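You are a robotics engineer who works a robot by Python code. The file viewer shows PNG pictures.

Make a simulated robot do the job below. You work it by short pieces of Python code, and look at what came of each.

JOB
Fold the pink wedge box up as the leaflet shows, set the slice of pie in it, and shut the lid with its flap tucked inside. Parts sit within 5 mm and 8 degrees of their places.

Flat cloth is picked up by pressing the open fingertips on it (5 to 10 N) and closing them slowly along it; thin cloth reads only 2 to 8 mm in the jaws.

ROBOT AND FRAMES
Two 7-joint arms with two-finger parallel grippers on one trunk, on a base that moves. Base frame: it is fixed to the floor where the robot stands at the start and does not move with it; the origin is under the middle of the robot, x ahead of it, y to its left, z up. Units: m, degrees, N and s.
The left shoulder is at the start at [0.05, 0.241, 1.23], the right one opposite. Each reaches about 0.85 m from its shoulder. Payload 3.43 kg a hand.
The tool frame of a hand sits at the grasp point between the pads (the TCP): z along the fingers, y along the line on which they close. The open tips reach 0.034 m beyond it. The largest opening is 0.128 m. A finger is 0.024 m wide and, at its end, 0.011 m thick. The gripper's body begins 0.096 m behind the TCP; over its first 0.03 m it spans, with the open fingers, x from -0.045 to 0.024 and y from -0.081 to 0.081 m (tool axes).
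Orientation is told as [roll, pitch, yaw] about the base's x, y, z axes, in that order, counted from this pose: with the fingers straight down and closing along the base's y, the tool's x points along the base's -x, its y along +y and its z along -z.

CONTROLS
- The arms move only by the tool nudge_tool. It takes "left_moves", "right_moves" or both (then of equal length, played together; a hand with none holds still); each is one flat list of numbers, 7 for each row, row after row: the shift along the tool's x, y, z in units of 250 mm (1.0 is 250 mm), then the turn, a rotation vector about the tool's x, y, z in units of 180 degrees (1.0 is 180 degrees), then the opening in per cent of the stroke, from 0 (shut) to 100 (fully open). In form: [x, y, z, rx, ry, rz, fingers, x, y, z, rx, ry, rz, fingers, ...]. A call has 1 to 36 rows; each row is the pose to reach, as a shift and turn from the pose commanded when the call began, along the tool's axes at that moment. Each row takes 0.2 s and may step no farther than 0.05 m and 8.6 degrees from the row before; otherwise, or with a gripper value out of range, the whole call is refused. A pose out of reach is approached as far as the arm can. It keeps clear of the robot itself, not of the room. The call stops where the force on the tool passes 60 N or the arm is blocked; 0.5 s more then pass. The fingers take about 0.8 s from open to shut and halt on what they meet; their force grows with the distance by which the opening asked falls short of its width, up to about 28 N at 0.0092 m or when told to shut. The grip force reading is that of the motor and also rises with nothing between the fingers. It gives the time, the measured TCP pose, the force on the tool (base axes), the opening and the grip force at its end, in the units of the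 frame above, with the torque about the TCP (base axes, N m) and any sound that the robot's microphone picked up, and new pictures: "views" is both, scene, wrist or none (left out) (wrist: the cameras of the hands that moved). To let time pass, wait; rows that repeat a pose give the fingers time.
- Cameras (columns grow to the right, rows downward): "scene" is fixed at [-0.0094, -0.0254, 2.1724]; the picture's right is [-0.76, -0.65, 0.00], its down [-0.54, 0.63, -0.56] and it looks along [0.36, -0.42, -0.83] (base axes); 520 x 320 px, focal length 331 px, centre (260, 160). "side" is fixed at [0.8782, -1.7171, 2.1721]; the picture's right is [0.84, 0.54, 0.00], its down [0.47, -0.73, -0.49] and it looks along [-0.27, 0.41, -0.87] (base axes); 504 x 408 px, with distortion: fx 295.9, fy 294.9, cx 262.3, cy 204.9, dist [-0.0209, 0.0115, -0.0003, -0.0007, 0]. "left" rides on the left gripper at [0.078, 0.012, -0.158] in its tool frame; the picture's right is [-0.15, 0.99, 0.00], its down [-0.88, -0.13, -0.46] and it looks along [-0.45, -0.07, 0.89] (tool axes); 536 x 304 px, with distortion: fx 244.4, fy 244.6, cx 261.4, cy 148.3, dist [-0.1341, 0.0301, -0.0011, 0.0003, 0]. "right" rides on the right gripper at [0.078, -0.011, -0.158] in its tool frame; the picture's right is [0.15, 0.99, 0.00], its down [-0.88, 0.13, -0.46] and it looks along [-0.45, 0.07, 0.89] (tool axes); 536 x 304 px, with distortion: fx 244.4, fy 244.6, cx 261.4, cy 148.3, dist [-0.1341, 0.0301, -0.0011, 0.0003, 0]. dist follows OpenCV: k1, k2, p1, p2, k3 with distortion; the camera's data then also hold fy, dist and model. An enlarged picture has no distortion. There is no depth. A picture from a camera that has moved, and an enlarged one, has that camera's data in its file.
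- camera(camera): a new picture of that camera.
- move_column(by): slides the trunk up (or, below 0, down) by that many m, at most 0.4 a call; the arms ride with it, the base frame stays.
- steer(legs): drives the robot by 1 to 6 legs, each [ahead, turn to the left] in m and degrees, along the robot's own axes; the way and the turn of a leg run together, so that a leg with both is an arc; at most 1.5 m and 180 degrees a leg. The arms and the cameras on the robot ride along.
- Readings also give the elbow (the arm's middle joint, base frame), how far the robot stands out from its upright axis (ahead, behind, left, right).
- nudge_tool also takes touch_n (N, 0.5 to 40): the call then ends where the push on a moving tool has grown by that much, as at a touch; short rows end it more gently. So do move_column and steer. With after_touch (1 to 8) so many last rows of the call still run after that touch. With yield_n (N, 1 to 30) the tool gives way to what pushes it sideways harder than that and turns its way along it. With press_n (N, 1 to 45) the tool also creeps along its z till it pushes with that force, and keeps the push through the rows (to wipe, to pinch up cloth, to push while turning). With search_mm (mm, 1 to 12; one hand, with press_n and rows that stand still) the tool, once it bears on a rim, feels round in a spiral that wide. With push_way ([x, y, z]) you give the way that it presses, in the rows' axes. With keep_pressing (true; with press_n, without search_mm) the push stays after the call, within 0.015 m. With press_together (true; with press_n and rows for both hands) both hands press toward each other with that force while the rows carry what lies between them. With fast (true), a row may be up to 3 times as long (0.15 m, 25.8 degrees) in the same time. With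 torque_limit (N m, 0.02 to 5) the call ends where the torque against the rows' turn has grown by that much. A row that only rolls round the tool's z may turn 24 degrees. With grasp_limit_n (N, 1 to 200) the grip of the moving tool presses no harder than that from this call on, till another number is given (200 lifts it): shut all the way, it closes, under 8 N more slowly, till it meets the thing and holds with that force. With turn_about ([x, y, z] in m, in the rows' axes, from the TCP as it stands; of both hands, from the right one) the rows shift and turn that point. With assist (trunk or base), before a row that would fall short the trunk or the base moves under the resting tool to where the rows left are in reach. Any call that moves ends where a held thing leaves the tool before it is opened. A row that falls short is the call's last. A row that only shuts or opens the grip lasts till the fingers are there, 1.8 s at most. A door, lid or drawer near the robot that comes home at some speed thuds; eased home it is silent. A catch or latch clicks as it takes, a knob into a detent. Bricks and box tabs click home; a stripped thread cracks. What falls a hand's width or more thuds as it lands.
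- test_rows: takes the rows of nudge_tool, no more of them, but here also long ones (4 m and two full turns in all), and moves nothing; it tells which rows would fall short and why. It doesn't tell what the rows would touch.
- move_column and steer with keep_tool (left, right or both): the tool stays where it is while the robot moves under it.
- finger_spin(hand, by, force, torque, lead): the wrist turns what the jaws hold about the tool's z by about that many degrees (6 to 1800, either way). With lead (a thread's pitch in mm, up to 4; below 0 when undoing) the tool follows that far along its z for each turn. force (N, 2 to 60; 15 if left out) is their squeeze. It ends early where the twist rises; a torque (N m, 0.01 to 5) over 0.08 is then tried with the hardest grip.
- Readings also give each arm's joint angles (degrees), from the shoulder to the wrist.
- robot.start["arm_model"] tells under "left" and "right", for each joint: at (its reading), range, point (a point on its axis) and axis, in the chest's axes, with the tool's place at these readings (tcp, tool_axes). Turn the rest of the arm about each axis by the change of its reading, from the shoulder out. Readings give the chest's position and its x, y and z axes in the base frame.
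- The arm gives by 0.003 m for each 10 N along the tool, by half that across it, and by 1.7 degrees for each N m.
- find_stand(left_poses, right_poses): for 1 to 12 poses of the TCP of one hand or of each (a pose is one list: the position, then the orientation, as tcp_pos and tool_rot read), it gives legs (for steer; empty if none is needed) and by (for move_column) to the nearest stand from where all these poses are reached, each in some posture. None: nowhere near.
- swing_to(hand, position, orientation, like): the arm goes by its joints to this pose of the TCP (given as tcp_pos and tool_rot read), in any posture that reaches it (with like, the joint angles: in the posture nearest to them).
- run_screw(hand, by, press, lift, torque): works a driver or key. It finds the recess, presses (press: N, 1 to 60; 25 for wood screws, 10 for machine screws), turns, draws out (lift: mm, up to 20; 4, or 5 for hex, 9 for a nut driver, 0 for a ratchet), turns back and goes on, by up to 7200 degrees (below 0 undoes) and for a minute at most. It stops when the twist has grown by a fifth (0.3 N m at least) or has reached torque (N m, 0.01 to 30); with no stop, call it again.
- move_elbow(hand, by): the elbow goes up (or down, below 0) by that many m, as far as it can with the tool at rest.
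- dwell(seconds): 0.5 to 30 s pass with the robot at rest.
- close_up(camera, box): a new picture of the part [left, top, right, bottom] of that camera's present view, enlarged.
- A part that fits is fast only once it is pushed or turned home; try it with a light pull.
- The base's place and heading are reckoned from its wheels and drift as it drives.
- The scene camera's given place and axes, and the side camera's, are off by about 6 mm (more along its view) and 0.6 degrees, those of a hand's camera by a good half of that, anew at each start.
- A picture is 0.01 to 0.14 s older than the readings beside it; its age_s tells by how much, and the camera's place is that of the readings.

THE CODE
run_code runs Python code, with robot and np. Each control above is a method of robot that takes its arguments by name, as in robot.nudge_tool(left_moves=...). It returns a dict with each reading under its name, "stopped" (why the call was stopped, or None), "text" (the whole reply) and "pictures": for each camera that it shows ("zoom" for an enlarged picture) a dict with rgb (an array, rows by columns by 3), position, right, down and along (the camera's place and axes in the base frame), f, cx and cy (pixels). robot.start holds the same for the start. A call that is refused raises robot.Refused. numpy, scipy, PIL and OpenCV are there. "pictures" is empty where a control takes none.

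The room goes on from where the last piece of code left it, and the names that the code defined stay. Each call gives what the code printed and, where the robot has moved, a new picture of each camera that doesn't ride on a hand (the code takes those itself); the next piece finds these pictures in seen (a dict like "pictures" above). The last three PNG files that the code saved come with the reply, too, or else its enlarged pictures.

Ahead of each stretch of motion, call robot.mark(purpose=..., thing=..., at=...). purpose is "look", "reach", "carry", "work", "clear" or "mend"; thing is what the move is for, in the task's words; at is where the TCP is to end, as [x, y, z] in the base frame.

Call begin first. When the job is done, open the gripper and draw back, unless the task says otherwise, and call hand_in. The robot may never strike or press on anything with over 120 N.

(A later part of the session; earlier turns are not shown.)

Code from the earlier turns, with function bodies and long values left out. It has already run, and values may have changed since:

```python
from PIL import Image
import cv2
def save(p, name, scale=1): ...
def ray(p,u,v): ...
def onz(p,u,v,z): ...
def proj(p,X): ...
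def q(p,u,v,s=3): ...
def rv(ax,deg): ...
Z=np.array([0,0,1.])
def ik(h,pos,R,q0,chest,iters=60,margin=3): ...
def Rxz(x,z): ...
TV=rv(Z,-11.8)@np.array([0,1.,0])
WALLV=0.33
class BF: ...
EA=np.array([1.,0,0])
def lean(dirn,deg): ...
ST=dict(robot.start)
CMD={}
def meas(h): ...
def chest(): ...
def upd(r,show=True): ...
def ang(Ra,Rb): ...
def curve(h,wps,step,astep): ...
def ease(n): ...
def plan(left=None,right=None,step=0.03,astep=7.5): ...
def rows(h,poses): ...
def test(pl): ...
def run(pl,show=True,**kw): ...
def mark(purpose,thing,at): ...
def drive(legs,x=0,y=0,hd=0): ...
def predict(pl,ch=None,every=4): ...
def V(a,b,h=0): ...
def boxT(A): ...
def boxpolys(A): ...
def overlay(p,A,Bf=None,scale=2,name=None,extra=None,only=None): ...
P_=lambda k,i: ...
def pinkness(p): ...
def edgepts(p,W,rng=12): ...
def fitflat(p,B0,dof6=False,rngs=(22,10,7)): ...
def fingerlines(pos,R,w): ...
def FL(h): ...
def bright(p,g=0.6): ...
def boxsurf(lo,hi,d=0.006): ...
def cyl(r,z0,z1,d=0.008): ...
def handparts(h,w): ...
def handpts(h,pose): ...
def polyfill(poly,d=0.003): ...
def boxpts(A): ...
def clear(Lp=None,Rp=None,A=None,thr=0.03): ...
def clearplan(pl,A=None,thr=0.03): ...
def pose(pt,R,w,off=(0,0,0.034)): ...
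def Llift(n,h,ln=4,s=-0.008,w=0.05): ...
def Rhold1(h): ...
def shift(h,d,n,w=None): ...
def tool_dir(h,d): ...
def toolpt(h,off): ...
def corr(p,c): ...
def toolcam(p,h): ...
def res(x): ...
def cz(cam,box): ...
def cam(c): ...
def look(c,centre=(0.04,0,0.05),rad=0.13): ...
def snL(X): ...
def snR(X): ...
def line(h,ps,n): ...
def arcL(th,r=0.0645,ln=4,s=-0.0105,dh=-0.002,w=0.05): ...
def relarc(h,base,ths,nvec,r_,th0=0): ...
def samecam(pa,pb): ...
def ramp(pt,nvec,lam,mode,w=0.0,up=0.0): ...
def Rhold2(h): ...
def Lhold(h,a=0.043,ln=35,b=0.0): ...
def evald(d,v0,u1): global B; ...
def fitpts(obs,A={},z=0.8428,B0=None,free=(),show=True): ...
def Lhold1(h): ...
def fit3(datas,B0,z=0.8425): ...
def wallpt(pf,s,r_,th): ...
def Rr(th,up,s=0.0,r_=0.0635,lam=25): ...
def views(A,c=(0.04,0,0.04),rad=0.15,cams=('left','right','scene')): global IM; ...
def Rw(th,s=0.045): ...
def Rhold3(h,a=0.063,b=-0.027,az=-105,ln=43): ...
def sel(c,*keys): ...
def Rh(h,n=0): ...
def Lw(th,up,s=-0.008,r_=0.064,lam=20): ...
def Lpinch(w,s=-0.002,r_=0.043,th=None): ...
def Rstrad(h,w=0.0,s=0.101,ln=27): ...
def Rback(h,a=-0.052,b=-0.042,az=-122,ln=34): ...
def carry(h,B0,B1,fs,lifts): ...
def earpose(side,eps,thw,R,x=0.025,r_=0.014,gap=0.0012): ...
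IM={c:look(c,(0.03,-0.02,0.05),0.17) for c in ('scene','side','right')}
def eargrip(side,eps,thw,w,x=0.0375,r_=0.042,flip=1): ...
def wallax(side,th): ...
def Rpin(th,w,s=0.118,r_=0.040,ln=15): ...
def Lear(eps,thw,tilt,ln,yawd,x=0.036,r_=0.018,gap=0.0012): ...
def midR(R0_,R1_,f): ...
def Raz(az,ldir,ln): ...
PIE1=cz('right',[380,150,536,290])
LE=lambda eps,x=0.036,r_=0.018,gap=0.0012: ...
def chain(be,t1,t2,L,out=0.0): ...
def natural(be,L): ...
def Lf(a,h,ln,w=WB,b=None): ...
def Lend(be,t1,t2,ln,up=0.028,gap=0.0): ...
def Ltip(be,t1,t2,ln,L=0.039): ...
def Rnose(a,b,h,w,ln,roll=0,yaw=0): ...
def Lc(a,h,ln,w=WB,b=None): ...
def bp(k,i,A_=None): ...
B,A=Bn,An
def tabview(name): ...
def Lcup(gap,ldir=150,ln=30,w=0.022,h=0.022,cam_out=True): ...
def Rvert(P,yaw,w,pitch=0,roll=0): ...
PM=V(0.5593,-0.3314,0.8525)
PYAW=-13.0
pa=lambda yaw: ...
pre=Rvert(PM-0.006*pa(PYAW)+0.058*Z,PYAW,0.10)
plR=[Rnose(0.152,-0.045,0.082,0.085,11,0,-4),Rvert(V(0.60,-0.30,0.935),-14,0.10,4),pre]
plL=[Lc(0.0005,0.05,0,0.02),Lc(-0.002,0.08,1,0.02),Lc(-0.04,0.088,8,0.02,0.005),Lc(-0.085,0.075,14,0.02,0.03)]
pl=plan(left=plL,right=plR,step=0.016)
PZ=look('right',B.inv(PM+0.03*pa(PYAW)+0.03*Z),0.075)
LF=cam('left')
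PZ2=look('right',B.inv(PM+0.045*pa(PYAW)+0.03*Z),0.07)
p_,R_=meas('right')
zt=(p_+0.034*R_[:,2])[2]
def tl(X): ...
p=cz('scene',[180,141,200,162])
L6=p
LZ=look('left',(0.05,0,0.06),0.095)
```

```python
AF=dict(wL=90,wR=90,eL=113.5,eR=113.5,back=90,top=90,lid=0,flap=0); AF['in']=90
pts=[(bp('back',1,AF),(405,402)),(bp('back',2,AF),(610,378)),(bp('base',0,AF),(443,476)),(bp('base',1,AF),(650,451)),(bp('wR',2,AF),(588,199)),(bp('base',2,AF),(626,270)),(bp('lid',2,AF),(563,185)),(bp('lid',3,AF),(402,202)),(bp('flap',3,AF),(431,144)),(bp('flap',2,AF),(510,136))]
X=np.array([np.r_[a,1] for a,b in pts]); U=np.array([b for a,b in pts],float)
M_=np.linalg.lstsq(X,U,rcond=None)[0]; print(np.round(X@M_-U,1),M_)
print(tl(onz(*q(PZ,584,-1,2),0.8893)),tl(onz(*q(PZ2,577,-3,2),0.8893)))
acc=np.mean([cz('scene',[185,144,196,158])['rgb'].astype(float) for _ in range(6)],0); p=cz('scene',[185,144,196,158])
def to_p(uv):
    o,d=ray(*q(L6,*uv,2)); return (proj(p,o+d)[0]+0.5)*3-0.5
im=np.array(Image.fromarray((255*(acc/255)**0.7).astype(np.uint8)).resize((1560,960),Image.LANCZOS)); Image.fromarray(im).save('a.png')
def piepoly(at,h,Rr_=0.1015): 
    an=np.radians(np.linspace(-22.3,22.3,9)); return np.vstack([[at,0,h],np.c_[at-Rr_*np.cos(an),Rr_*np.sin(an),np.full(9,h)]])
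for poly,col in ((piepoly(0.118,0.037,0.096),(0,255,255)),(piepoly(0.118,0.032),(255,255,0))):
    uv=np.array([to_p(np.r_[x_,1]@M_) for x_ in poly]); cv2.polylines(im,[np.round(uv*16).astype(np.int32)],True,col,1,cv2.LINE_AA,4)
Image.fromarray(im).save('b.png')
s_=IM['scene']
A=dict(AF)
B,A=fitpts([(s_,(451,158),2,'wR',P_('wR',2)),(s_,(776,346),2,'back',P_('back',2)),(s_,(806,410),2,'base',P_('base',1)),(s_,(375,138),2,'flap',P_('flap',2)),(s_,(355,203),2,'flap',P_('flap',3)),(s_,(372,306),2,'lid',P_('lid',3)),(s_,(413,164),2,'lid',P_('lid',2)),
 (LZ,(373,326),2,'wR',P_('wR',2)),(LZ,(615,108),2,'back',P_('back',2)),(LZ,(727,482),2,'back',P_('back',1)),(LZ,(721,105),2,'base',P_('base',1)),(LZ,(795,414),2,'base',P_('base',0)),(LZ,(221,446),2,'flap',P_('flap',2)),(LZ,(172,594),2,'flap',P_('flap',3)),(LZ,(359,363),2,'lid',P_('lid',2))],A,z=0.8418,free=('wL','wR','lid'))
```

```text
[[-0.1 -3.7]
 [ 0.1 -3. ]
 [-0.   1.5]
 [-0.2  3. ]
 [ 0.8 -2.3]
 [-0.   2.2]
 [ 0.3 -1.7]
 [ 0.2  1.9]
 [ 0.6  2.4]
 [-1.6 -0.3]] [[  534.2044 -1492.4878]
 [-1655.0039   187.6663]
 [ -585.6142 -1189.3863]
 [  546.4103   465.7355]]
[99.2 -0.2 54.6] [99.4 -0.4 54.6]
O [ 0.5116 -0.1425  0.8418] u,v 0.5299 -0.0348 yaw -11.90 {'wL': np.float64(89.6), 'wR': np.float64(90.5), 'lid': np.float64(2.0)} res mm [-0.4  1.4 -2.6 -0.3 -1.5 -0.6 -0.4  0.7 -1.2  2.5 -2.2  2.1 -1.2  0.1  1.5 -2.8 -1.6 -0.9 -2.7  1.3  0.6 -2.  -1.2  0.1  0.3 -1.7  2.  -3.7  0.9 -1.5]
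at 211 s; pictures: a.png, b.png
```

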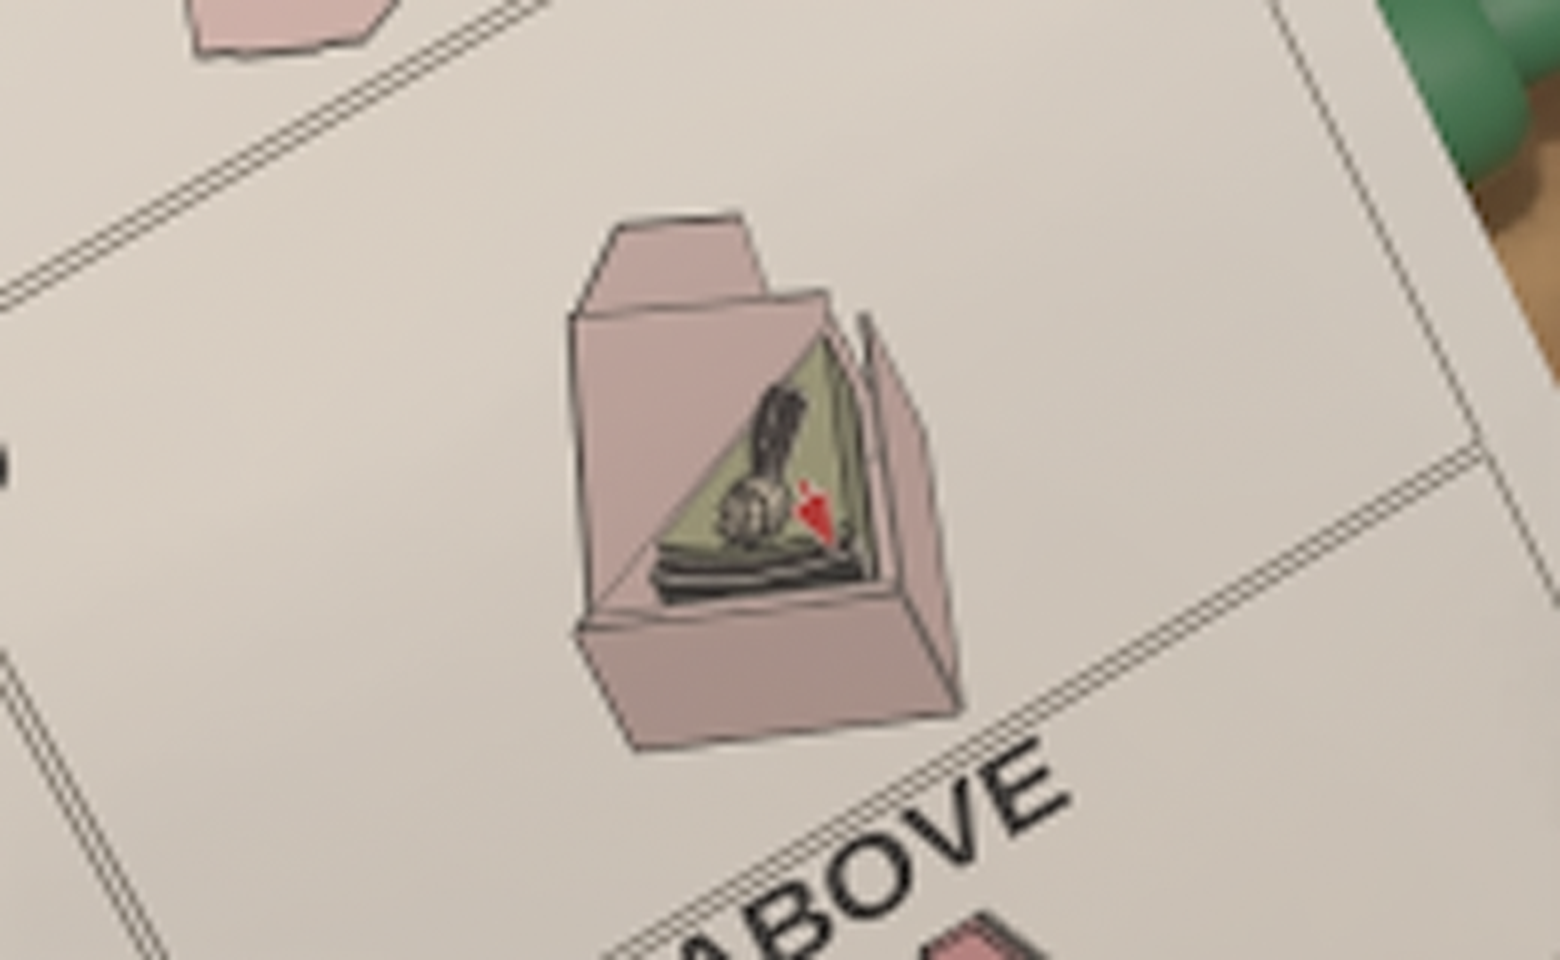

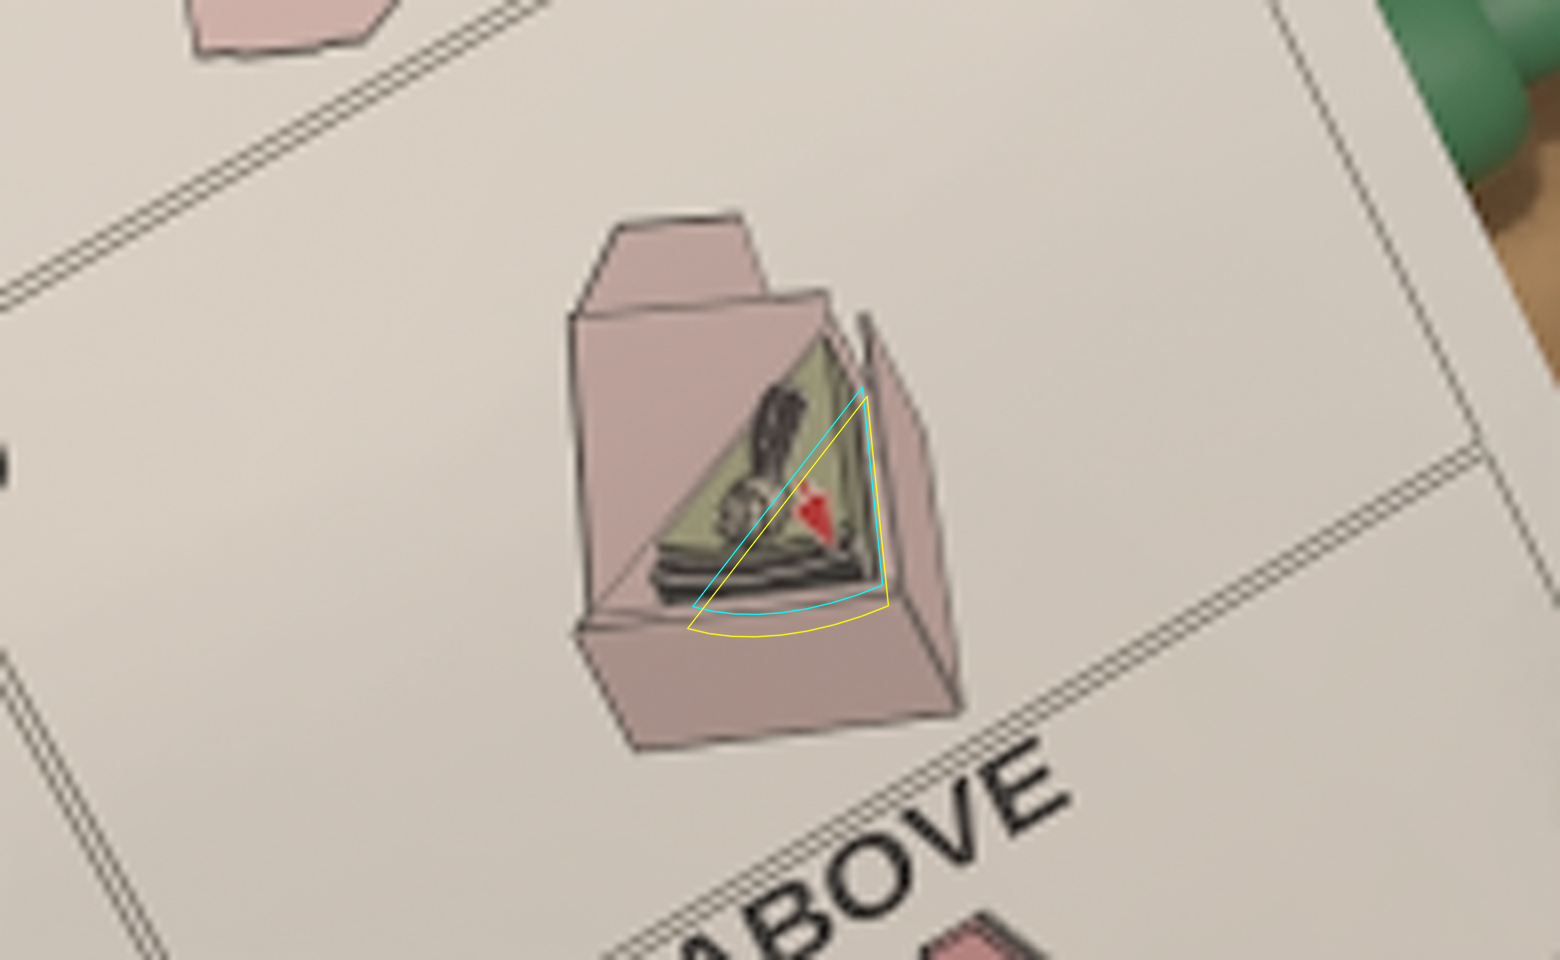

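```python
p_,R_=meas('right')
TIP=onz(*q(PZ2,577,-3,2),0.8893); cl=onz(*q(PZ,365,403,2),0.8848); cr=onz(*q(PZ,658,445,2),0.8848); mid=(cl+cr)/2
PYAW=np.degrees(np.arctan2(*(TIP-mid)[[1,0]])); PF=BF([TIP[0],TIP[1],0.8525],PYAW); print(TIP,PYAW)
for uv in ((548,167),(516,388),(520,270),(557,275)): print(np.round(1000*PF.inv(onz(*q(PZ2,*uv,2),0.8893)),1),np.round(1000*PF.inv(onz(*q(PZ2,*uv,2),0.905)),1))
def disc(xc,zc,rr,y): 
    an=np.radians(np.linspace(0,180,25)); return PF.p(np.c_[xc+rr*np.cos(an),np.full(25,y),zc+rr*np.sin(an)])
def draw(p,polys,name,g=0.5):
    im=np.array(Image.fromarray(bright(p,g)['rgb']).resize((p['rgb'].shape[1]*2,p['rgb'].shape[0]*2),Image.LANCZOS))
    for X in polys:
        uv=(proj(p,X)+0.5)*2-0.5; cv2.polylines(im,[np.round(uv*16).astype(np.int32)],True,(0,255,255),1,cv2.LINE_AA,4)
    Image.fromarray(im).save(name)
polys=[disc(-0.046,0.037,0.019,0.004),disc(-0.046,0.037,0.019,-0.004),PF.p(piepoly(0,0.0368,0.096))]
draw(PIE1,polys,'a.png'); 
ZS=look('side',B.inv(PF.p(V(-0.05,0,0.04))),0.06); draw(ZS,polys,'b.png')
draw(PZ2,polys,'c.png')
```

```text
[ 0.6509 -0.3519  0.8893] -13.090088651526916
[-28.    0.3  36.8] [-27.7   1.3  52.5]
[-70.9  -0.5  36.8] [-67.4   0.6  52.5]
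[-47.3   2.6  36.8] [-45.6   3.4  52.5]
[-47.2  -5.   36.8] [-45.4  -3.6  52.5]
at 211 s; pictures: a.png, b.png, c.png
```

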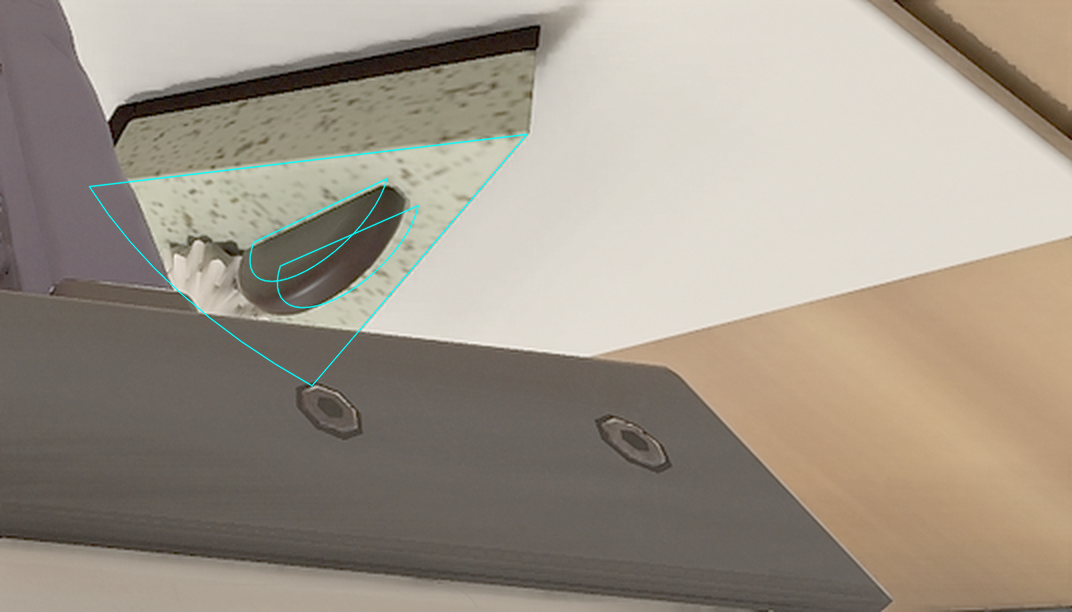

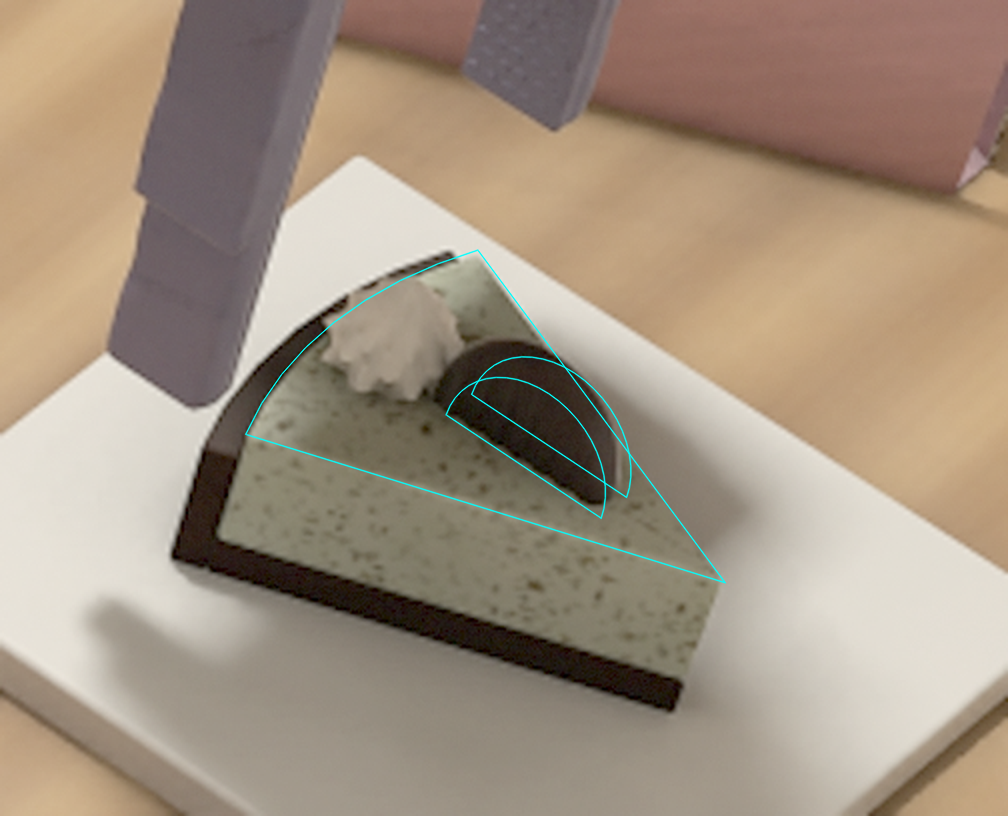

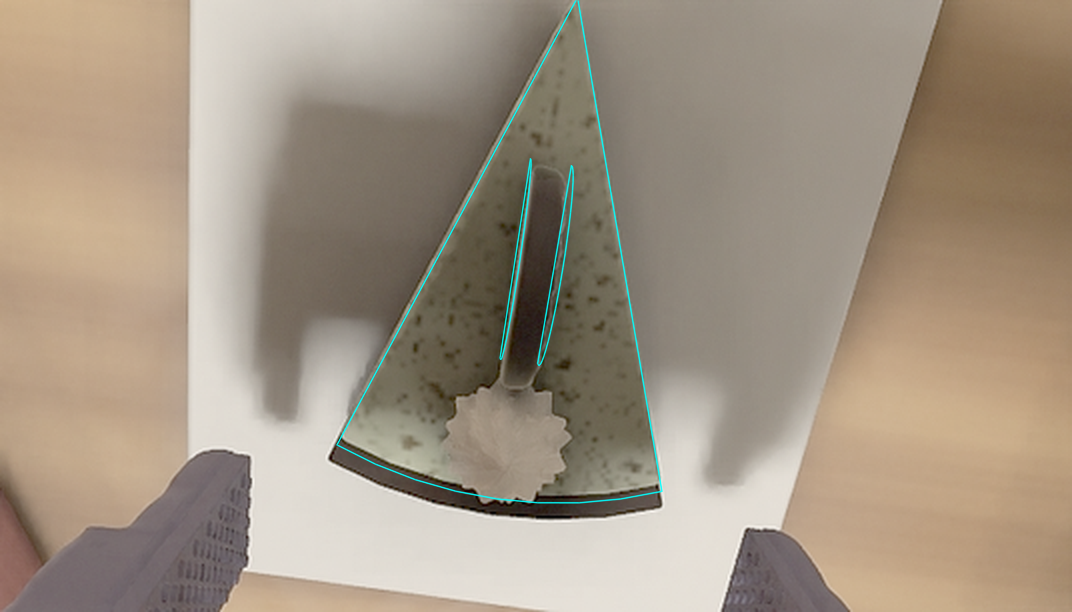

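```python
LEANP=-23
def Rpie(F,dz=0.0,w=0.0,dx=0.0,dy=0.0):
    d=F.d(EA); R=Rxz(d,lean(d,LEANP)); return (F.p(V(-0.0465+dx,dy,0.0445+dz))-0.034*R[:,2],R,w)
PFB=BF(B.p(V(0.114,0,0.0006)),B.yaw)
qq=ST['right_joint angles']
for ps in (Rpie(PF,0.02,0.03),Rpie(PF),Rpie(PF,0.075),Rpie(PFB,0.08),Rpie(PFB,0.04),Rpie(PFB,0,0.014)):
    qq,e,P=ik('right',ps[0],ps[1],qq,chest()); print(np.round(qq),'%.4f'%e,np.round(P[3],2),{k:v for k,v in clear(CMD['left'],ps,A,0.02).items()})
def swivel(h,qq,ps,dz):
    "posture with the elbow dz higher"
    z0=ik(h,ps[0],ps[1],qq,chest())[2][3][2]
    for sg in (1,-1):
        q1=np.array(qq,float)
        for i in range(200):
            q1[2]+=sg*1.0; q1,e,P=ik(h,ps[0],ps[1],q1,chest())
            if i==3 and (P[3][2]-z0)*dz<0: break
            if abs(P[3][2]-z0)>=abs(dz): return q1
    return q1
for dz in (0,-0.05):
  q0=swivel('left',ST['left_joint angles'],CMD['left'],dz) if dz else ST['left_joint angles']; print('dz',dz,np.round(q0))
  for co in (True,False):
   for ldir,ln in ((135,30),(150,35)):
    for gap in (0.02,0.0):
      ps=Lcup(gap,ldir,ln,cam_out=co); qq=q0
      for pp in line('left',ps,12)['left']: qq,e,P=ik('left',pp[0],pp[1],qq,chest())
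      print(co,ldir,ln,gap,np.round(qq),'%.4f'%e,'wall %.3f'%(WALLV-0.06-P[3]@TV),{k:v for k,v in clear(ps,Rpie(PFB,0.02),A,0.04).items() if k[0]=='L' and ('-R' in k or 'room' in k)})
```

```text
[ 69.  52. -79. 122.  54. -96. -81.] 0.0000 [ 0.47 -0.62  1.16] {'Rf+-pie': 4, 'Rf--pie': 5}
[ 67.  52. -80. 121.  51. -94. -80.] 0.0000 [ 0.47 -0.62  1.15] {'Rf+-pie': 1, 'Rf--pie': 1}
[  75.   52.  -74.  123.   61. -102.  -82.] 0.0002 [ 0.48 -0.61  1.18] {}
[  78.   17.  -79.  101.   58. -108.  -72.] 0.0000 [ 0.51 -0.43  1.17] {'Rf--lid': 15, 'Rf--flap': 14, 'Lbody-Rbody': 8}
[  75.   17.  -82.  100.   54. -104.  -71.] 0.0000 [ 0.51 -0.43  1.15] {'Rf--lid': 15, 'Rf--flap': 18, 'Lbody-Rbody': 4}
[  71.   17.  -85.   98.   50. -100.  -71.] 0.0000 [ 0.5  -0.43  1.13] {'Rf+-wR': 9, 'Rf--wL': 10, 'Rf--lid': 10, 'Rbody-lid': 9, 'Rbody-flap': 11, 'Lbody-Rbody': 1}
dz 0 [ 64.  24. -74. 121.  59. -98. 148.]
True 135 30 0.02 [ 74.  38. -94. 100.  83. -49. -26.] 0.0000 wall -0.008 {'Lbody-Rbody': 40}
True 135 30 0.0 [ 75.  34. -95.  98.  82. -49. -24.] 0.0000 wall -0.001 {'Lbody-Rbody': 22}
True 150 35 0.02 [  82.   40. -108.  109.   65.  -36.   -5.] 0.0001 wall -0.017 {}
True 150 35 0.0 [  82.   36. -109.  107.   64.  -36.   -2.] 0.0001 wall -0.009 {'Lbody-Rbody': 32}
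False 135 30 0.02 [ 49.  33. -60. 100.  68. -71. 147.] 0.0000 wall 0.029 {'Lcam-Rbody': 1}
False 135 30 0.0 [ 49.  30. -61.  98.  66. -71. 149.] 0.0000 wall 0.038 {'Lbody-Rbody': 38, 'Lcam-Rbody': 1}
False 150 35 0.02 [ 44.  37. -61. 108.  57. -63. 155.] 0.0000 wall 0.025 {'Lcam-Rbody': 20}
False 150 35 0.0 [ 44.  33. -62. 107.  55. -64. 157.] 0.0000 wall 0.034 {'Lcam-Rbody': 9}
dz -0.05 [  52.   21.  -63.  121.   52. -108.  141.]
True 135 30 0.02 [ 65.  37. -83. 100.  78. -57. -28.] 0.0000 wall -0.001 {'Lbody-Rbody': 40}
True 135 30 0.0 [ 66.  34. -84.  98.  77. -56. -25.] 0.0000 wall 0.006 {'Lbody-Rbody': 22}
True 150 35 0.02 [ 70.  41. -94. 109.  64. -44. -11.] 0.0001 wall -0.014 {}
True 150 35 0.0 [ 71.  38. -95. 107.  62. -44.  -8.] 0.0001 wall -0.007 {'Lbody-Rbody': 32}
False 135 30 0.02 [ 38.  26. -45. 100.  60. -81. 142.] 0.0000 wall 0.067 {'Lcam-Rbody': 1}
False 135 30 0.0 [ 39.  23. -47.  98.  58. -82. 143.] 0.0000 wall 0.076 {'Lbody-Rbody': 38, 'Lcam-Rbody': 1}
False 150 35 0.02 [ 32.  30. -46. 108.  51. -73. 147.] 0.0000 wall 0.065 {'Lcam-Rbody': 20}
False 150 35 0.0 [ 33.  27. -47. 107.  49. -74. 149.] 0.0000 wall 0.075 {'Lcam-Rbody': 9}
at 211 s; pictures: none, as the robot has not moved
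```

```python
LW=Lcup(0.035,150,36,h=0.028,cam_out=False)
pl=plan(left=[LW],right=[Rpie(PF,0.016,0.05,-0.014),Rpie(PF,0.0008,0.024)],step=0.016,astep=4.5)
clearplan(pl,A,0.02); predict(pl,every=10)
mark('reach','slice of pie',Rpie(PF)[0])
run(pl)
PZ3=look('right',B.inv(PF.p(V(-0.05,0,0.04))),0.06); save(bright(PZ3,0.6),'a.png',2)
ZS=look('side',B.inv(PF.p(V(-0.05,0,0.04))),0.06); save(bright(ZS,0.6),'b.png',2)
ZC=look('scene',B.inv(PF.p(V(-0.05,0,0.04))),0.06); save(bright(ZC,0.6),'c.png',2)
```

```text
{'Rf+-pie': (1, 4), 'Rf--pie': (0, 10), 'Lf--wL': (17, 8), 'Lf--eL': (17, 8), 'Lf--back': (17, 8), 'Lf+-table': (12, 12), 'Lf+-tabletop': (11, 12), 'Lf--table': (19, 12), 'Lf--tabletop': (19, 12)}
left 9 [ 47.  39. -62. 113.  58. -69. 153.] [0.167 0.225 1.062] wall 0.016 err 0.0000
left 12 [ 43.  40. -60. 110.  59. -62. 154.] [0.151 0.226 1.054] wall 0.018 err 0.0001
right 9 [ 68.  52. -79. 124.  53. -97. -79.] [ 0.472 -0.615  1.156] wall 0.775 err 0.0000
right 12 [ 67.  52. -80. 121.  51. -94. -80.] [ 0.469 -0.616  1.152] wall 0.777 err 0.0000
>> left joints allow a turn about the tool's z of: [360.0, -50.0]
>> right joints allow a turn about the tool's z of: [280.0, -100.0]
>> stops so far: 1
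l tip(box mm) [-16.1  88.8  21.8] err [0.8 0.1 0.3] F(box) [ 0.6 -1.   0.1] M [ 0.02  0.05 -0.02] w 0.0224 0.1 q [ 43.  40. -60. 111.  58. -62. 155.] elb [0.15 0.22 1.06]
r tip(box mm) [ 133.6 -175.3   55.1] err [ 0.4 -0.1 -0.9] F(box) [-0.2  0.7 -0.6] M [-0.03 -0.02 -0.01] w 0.0239 0.0 q [ 67.  52. -80. 121.  51. -94. -80.] elb [ 0.47 -0.62  1.15]
t 214.4 elbow-wall 0.019 chest z 1.2285 stopped None
at 214 s; pictures: scene, side, a.png, b.png, c.png
```

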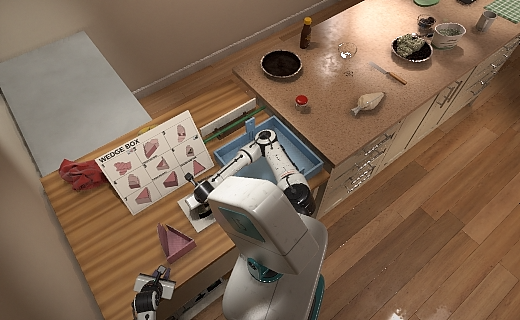

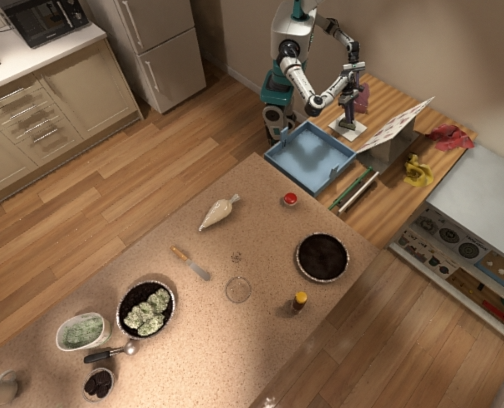

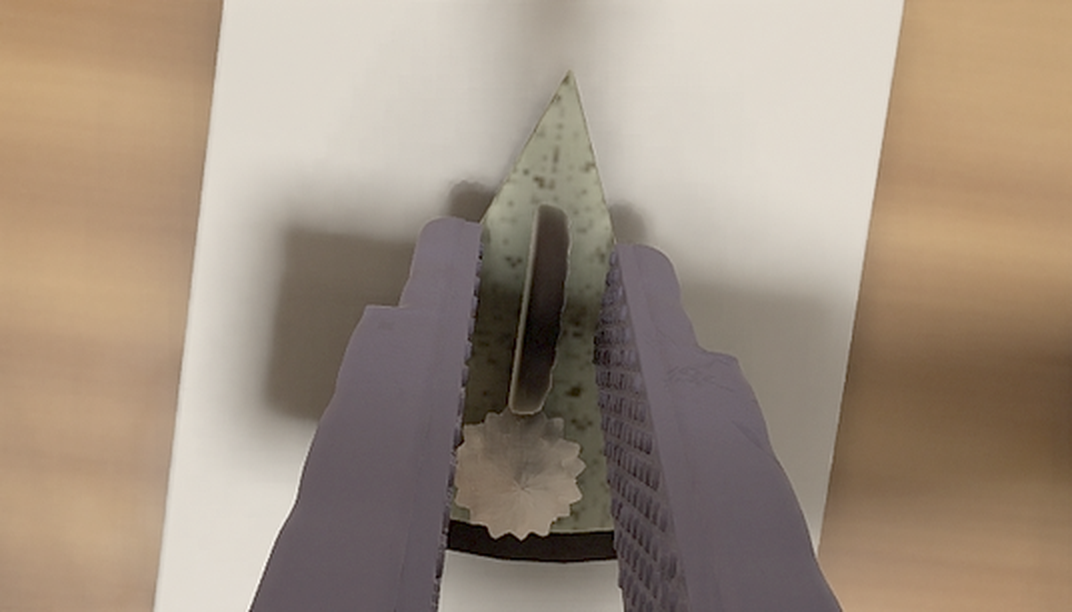

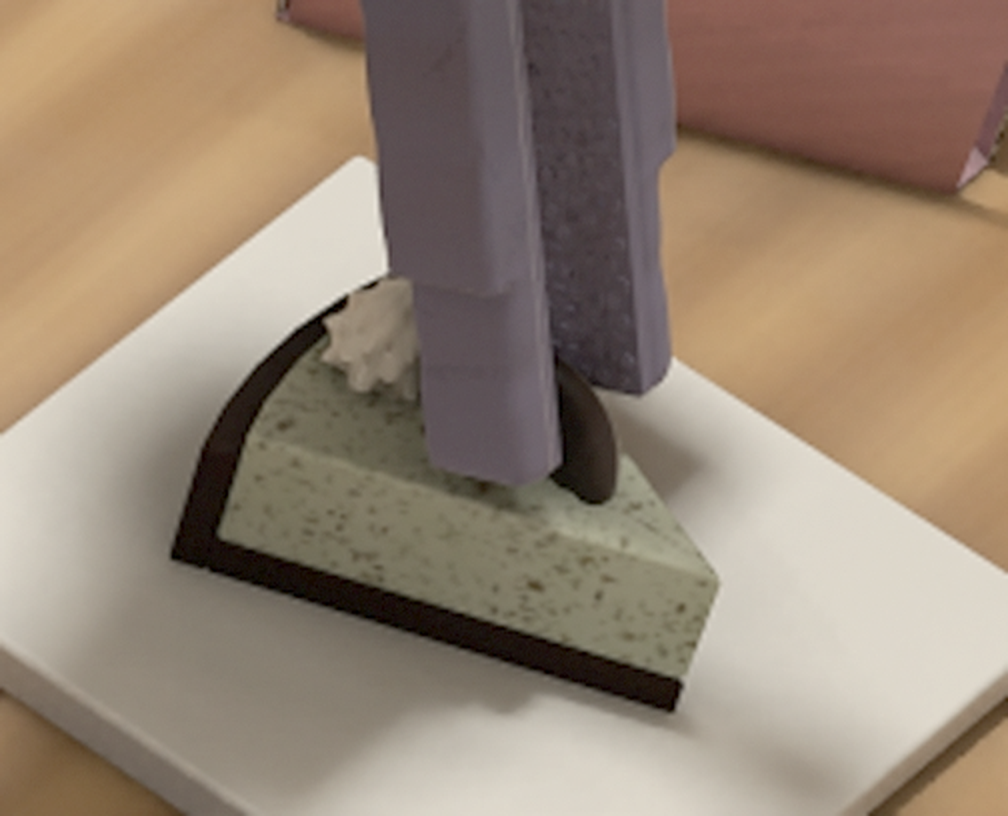

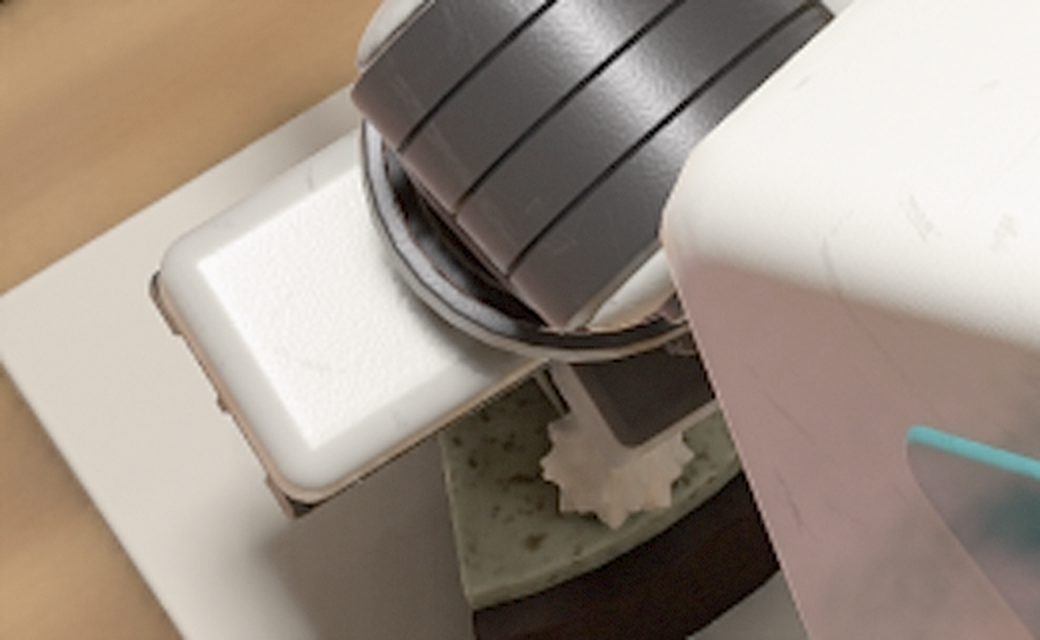

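```python
r=run({'right':[Rpie(PF,0.0008,0.0)]},grasp_limit_n=12)
PZ3=look('right',B.inv(PF.p(V(-0.05,0,0.04))),0.06); save(bright(PZ3,0.6),'a.png',2)
```

```text
>> right joints allow a turn about the tool's z of: [280.0, -100.0]
>> stops so far: 1
l tip(box mm) [-16.   88.6  21.8] err [ 0.8 -0.1  0.3] F(box) [0.  0.8 0.2] M [0.01 0.05 0.01] w 0.0224 0.0 q [ 43.  40. -60. 111.  58. -62. 155.] elb [0.15 0.22 1.06]
r tip(box mm) [ 133.6 -175.4   55.1] err [ 0.4 -0.2 -0.9] F(box) [0.3 0.5 0.5] M [-0.06  0.02  0.02] w 0.0059 18.5 q [ 67.  52. -80. 121.  51. -94. -80.] elb [ 0.47 -0.62  1.15]
t 215.9 elbow-wall 0.019 chest z 1.2285 stopped None
at 216 s; pictures: scene, side, a.png
```

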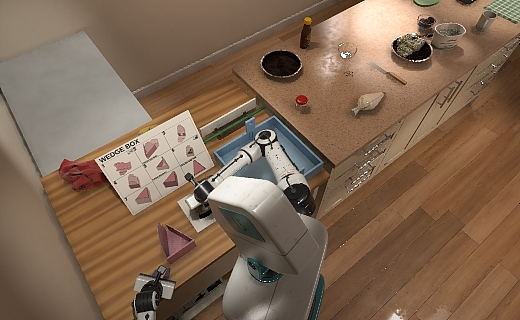

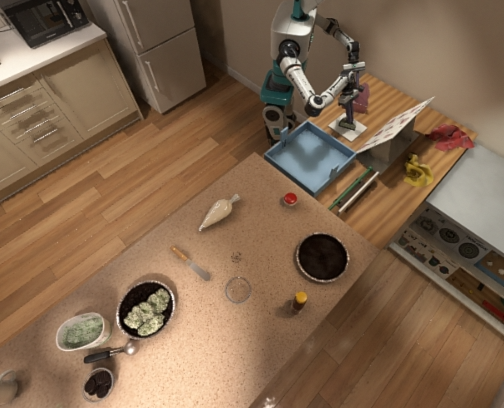

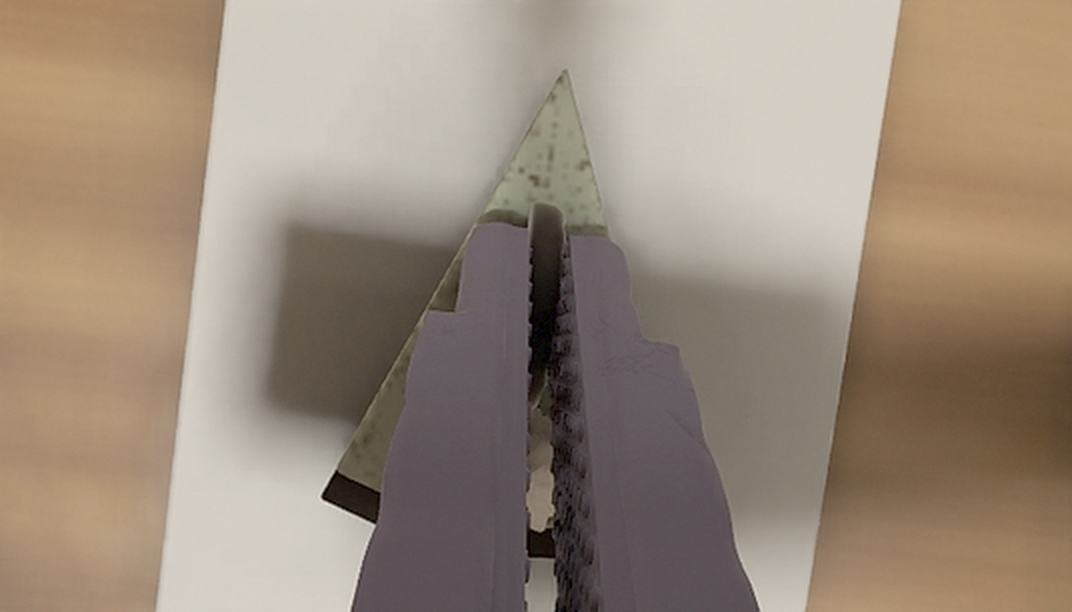

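```python
mark('carry','slice of pie',Rpie(PFB)[0])
r=run({'right':[Rpie(PF,dz,0.0) for dz in (0.003,0.007,0.012)]})
PZ4=look('right',B.inv(PF.p(V(-0.05,0,0.051))),0.06); save(bright(PZ4,0.6),'a.png',2)
ZS=look('side',B.inv(PF.p(V(-0.05,0,0.04))),0.06); save(bright(ZS,0.6),'b.png',2)
```

```text
>> right joints allow a turn about the tool's z of: [270.0, -100.0]
>> stops so far: 1
l tip(box mm) [-16.   88.7  21.7] err [0.8 0.  0.2] F(box) [ 0.2 -0.6 -0.1] M [ 0.03 -0.03 -0.02] w 0.0224 0.1 q [ 43.  40. -60. 110.  58. -62. 155.] elb [0.15 0.22 1.06]
r tip(box mm) [ 133.9 -175.1   66.9] err [ 0.8 -0.  -0.3] F(box) [-0.1  0.4 -1.6] M [-0.01  0.02 -0.01] w 0.0059 18.5 q [ 69.  52. -80. 121.  52. -95. -80.] elb [ 0.47 -0.62  1.16]
t 216.9 elbow-wall 0.019 chest z 1.2287 stopped None
at 217 s; pictures: scene, side, a.png, b.png
```

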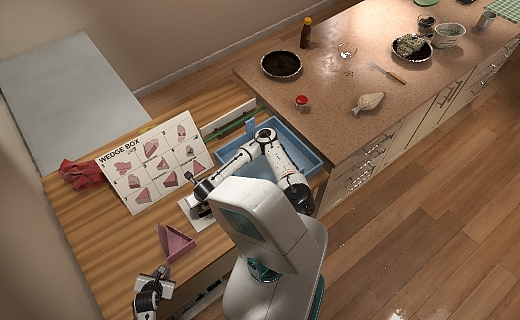

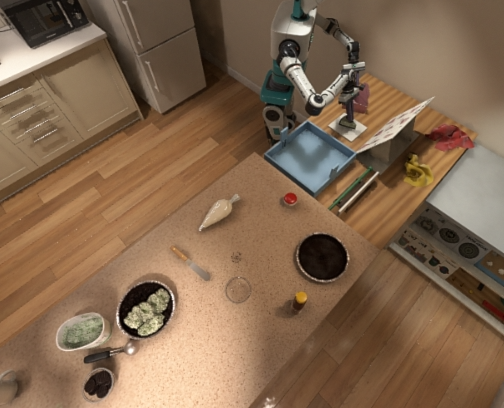

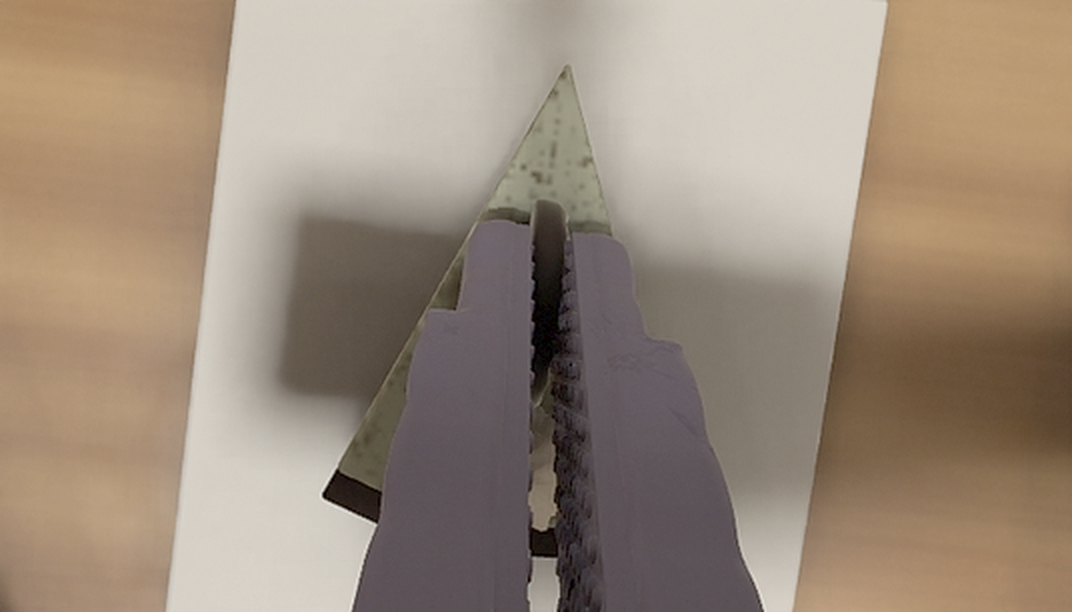

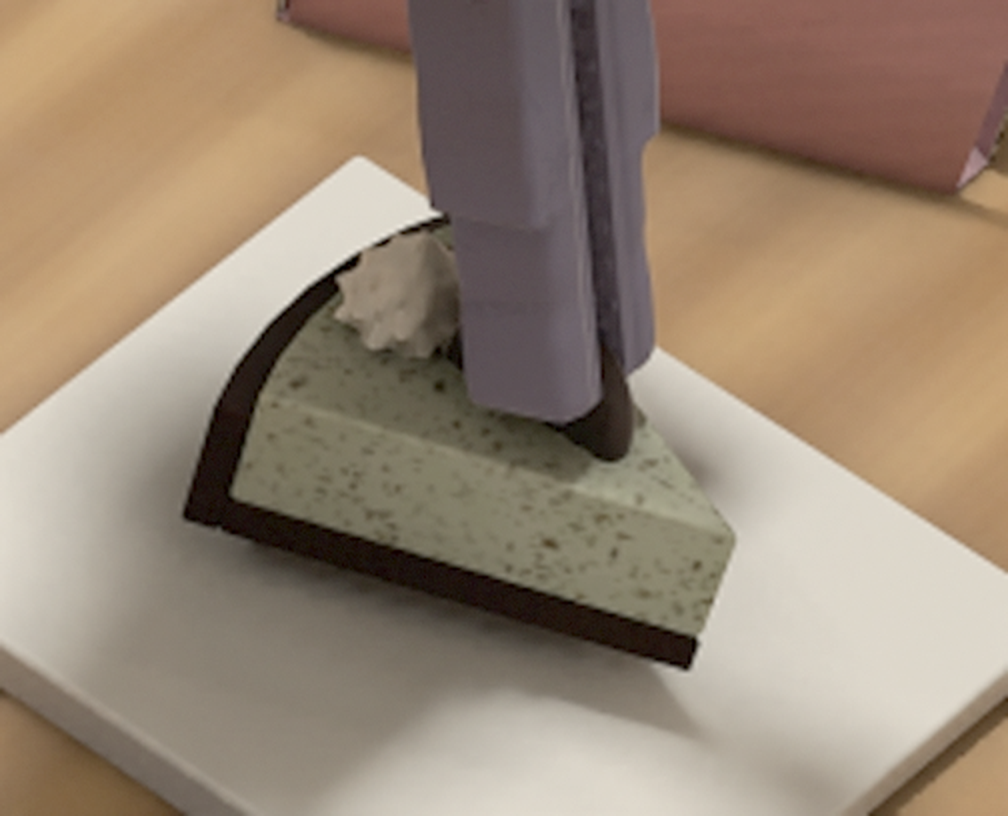

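```python
pl=plan(right=[Rpie(PF,0.055,0.0,-0.008,0.012),Rpie(PFB,0.081,0.0,0.035,-0.11),Rpie(PFB,0.081,0.0,0.006,-0.03),Rpie(PFB,0.076,0.0,0.001,-0.003)],step=0.018)
clearplan(pl,A,0.03); predict(pl,every=5)
r=run(pl)
IM={}
IM['right']=look('right',(0.06,0,0.08),0.085); overlay(bright(IM['right'],0.6),A,B,2,'a.png')
IM['scene']=look('scene',(0.06,0,0.07),0.10); overlay(bright(IM['scene'],0.6),A,B,2,'b.png')
IM['side']=look('side',(0.06,0,0.07),0.10); overlay(bright(IM['side'],0.6),A,B,2,'c.png')
```

```text
{'Lf+-table': (12, 0), 'Lf+-tabletop': (11, 0), 'Lf+-wL': (22, 0), 'Lf+-eL': (22, 0), 'Lf+-back': (22, 0), 'Lf--table': (19, 0), 'Lf--tabletop': (19, 0), 'Lf--wL': (24, 0), 'Lf--eL': (24, 0), 'Lf--back': (25, 0), 'Rf+-pie': (4, 0), 'Rf--pie': (4, 0), 'Rf--lid': (17, 13), 'Rf--flap': (16, 13), 'Rf+-lid': (28, 13), 'Rf+-flap': (27, 13)}
right 4 [  75.   46.  -77.  121.   60. -103.  -78.] [ 0.492 -0.581  1.174] wall 0.738 err 0.0000
right 9 [  77.   28.  -78.  111.   59. -107.  -72.] [ 0.514 -0.487  1.171] wall 0.642 err 0.0000
right 13 [  78.   18.  -80.  101.   58. -107.  -72.] [ 0.514 -0.433  1.17 ] wall 0.589 err 0.0001
>> right joints allow a turn about the tool's z of: [250.0, -110.0]
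>> stops so far: 1
l tip(box mm) [-15.9  88.6  21.9] err [ 0.9 -0.1  0.4] F(box) [ 0.   0.3 -0.5] M [0.03 0.01 0.01] w 0.0224 0.1 q [ 44.  40. -61. 111.  58. -61. 156.] elb [0.15 0.23 1.06]
r tip(box mm) [ 69.9  -3.6 120.6] err [ 1.  -0.7 -0.6] F(box) [-0.2 -0.  -2.1] M [ 0.02 -0.04  0.  ] w 0.0059 18.6 q [  86.   18.  -89.  101.   65. -100.  -68.] elb [ 0.52 -0.43  1.21]
t 220.1 elbow-wall 0.018 chest z 1.2278 stopped None
at 220 s; pictures: scene, side, a.png, b.png, c.png
```

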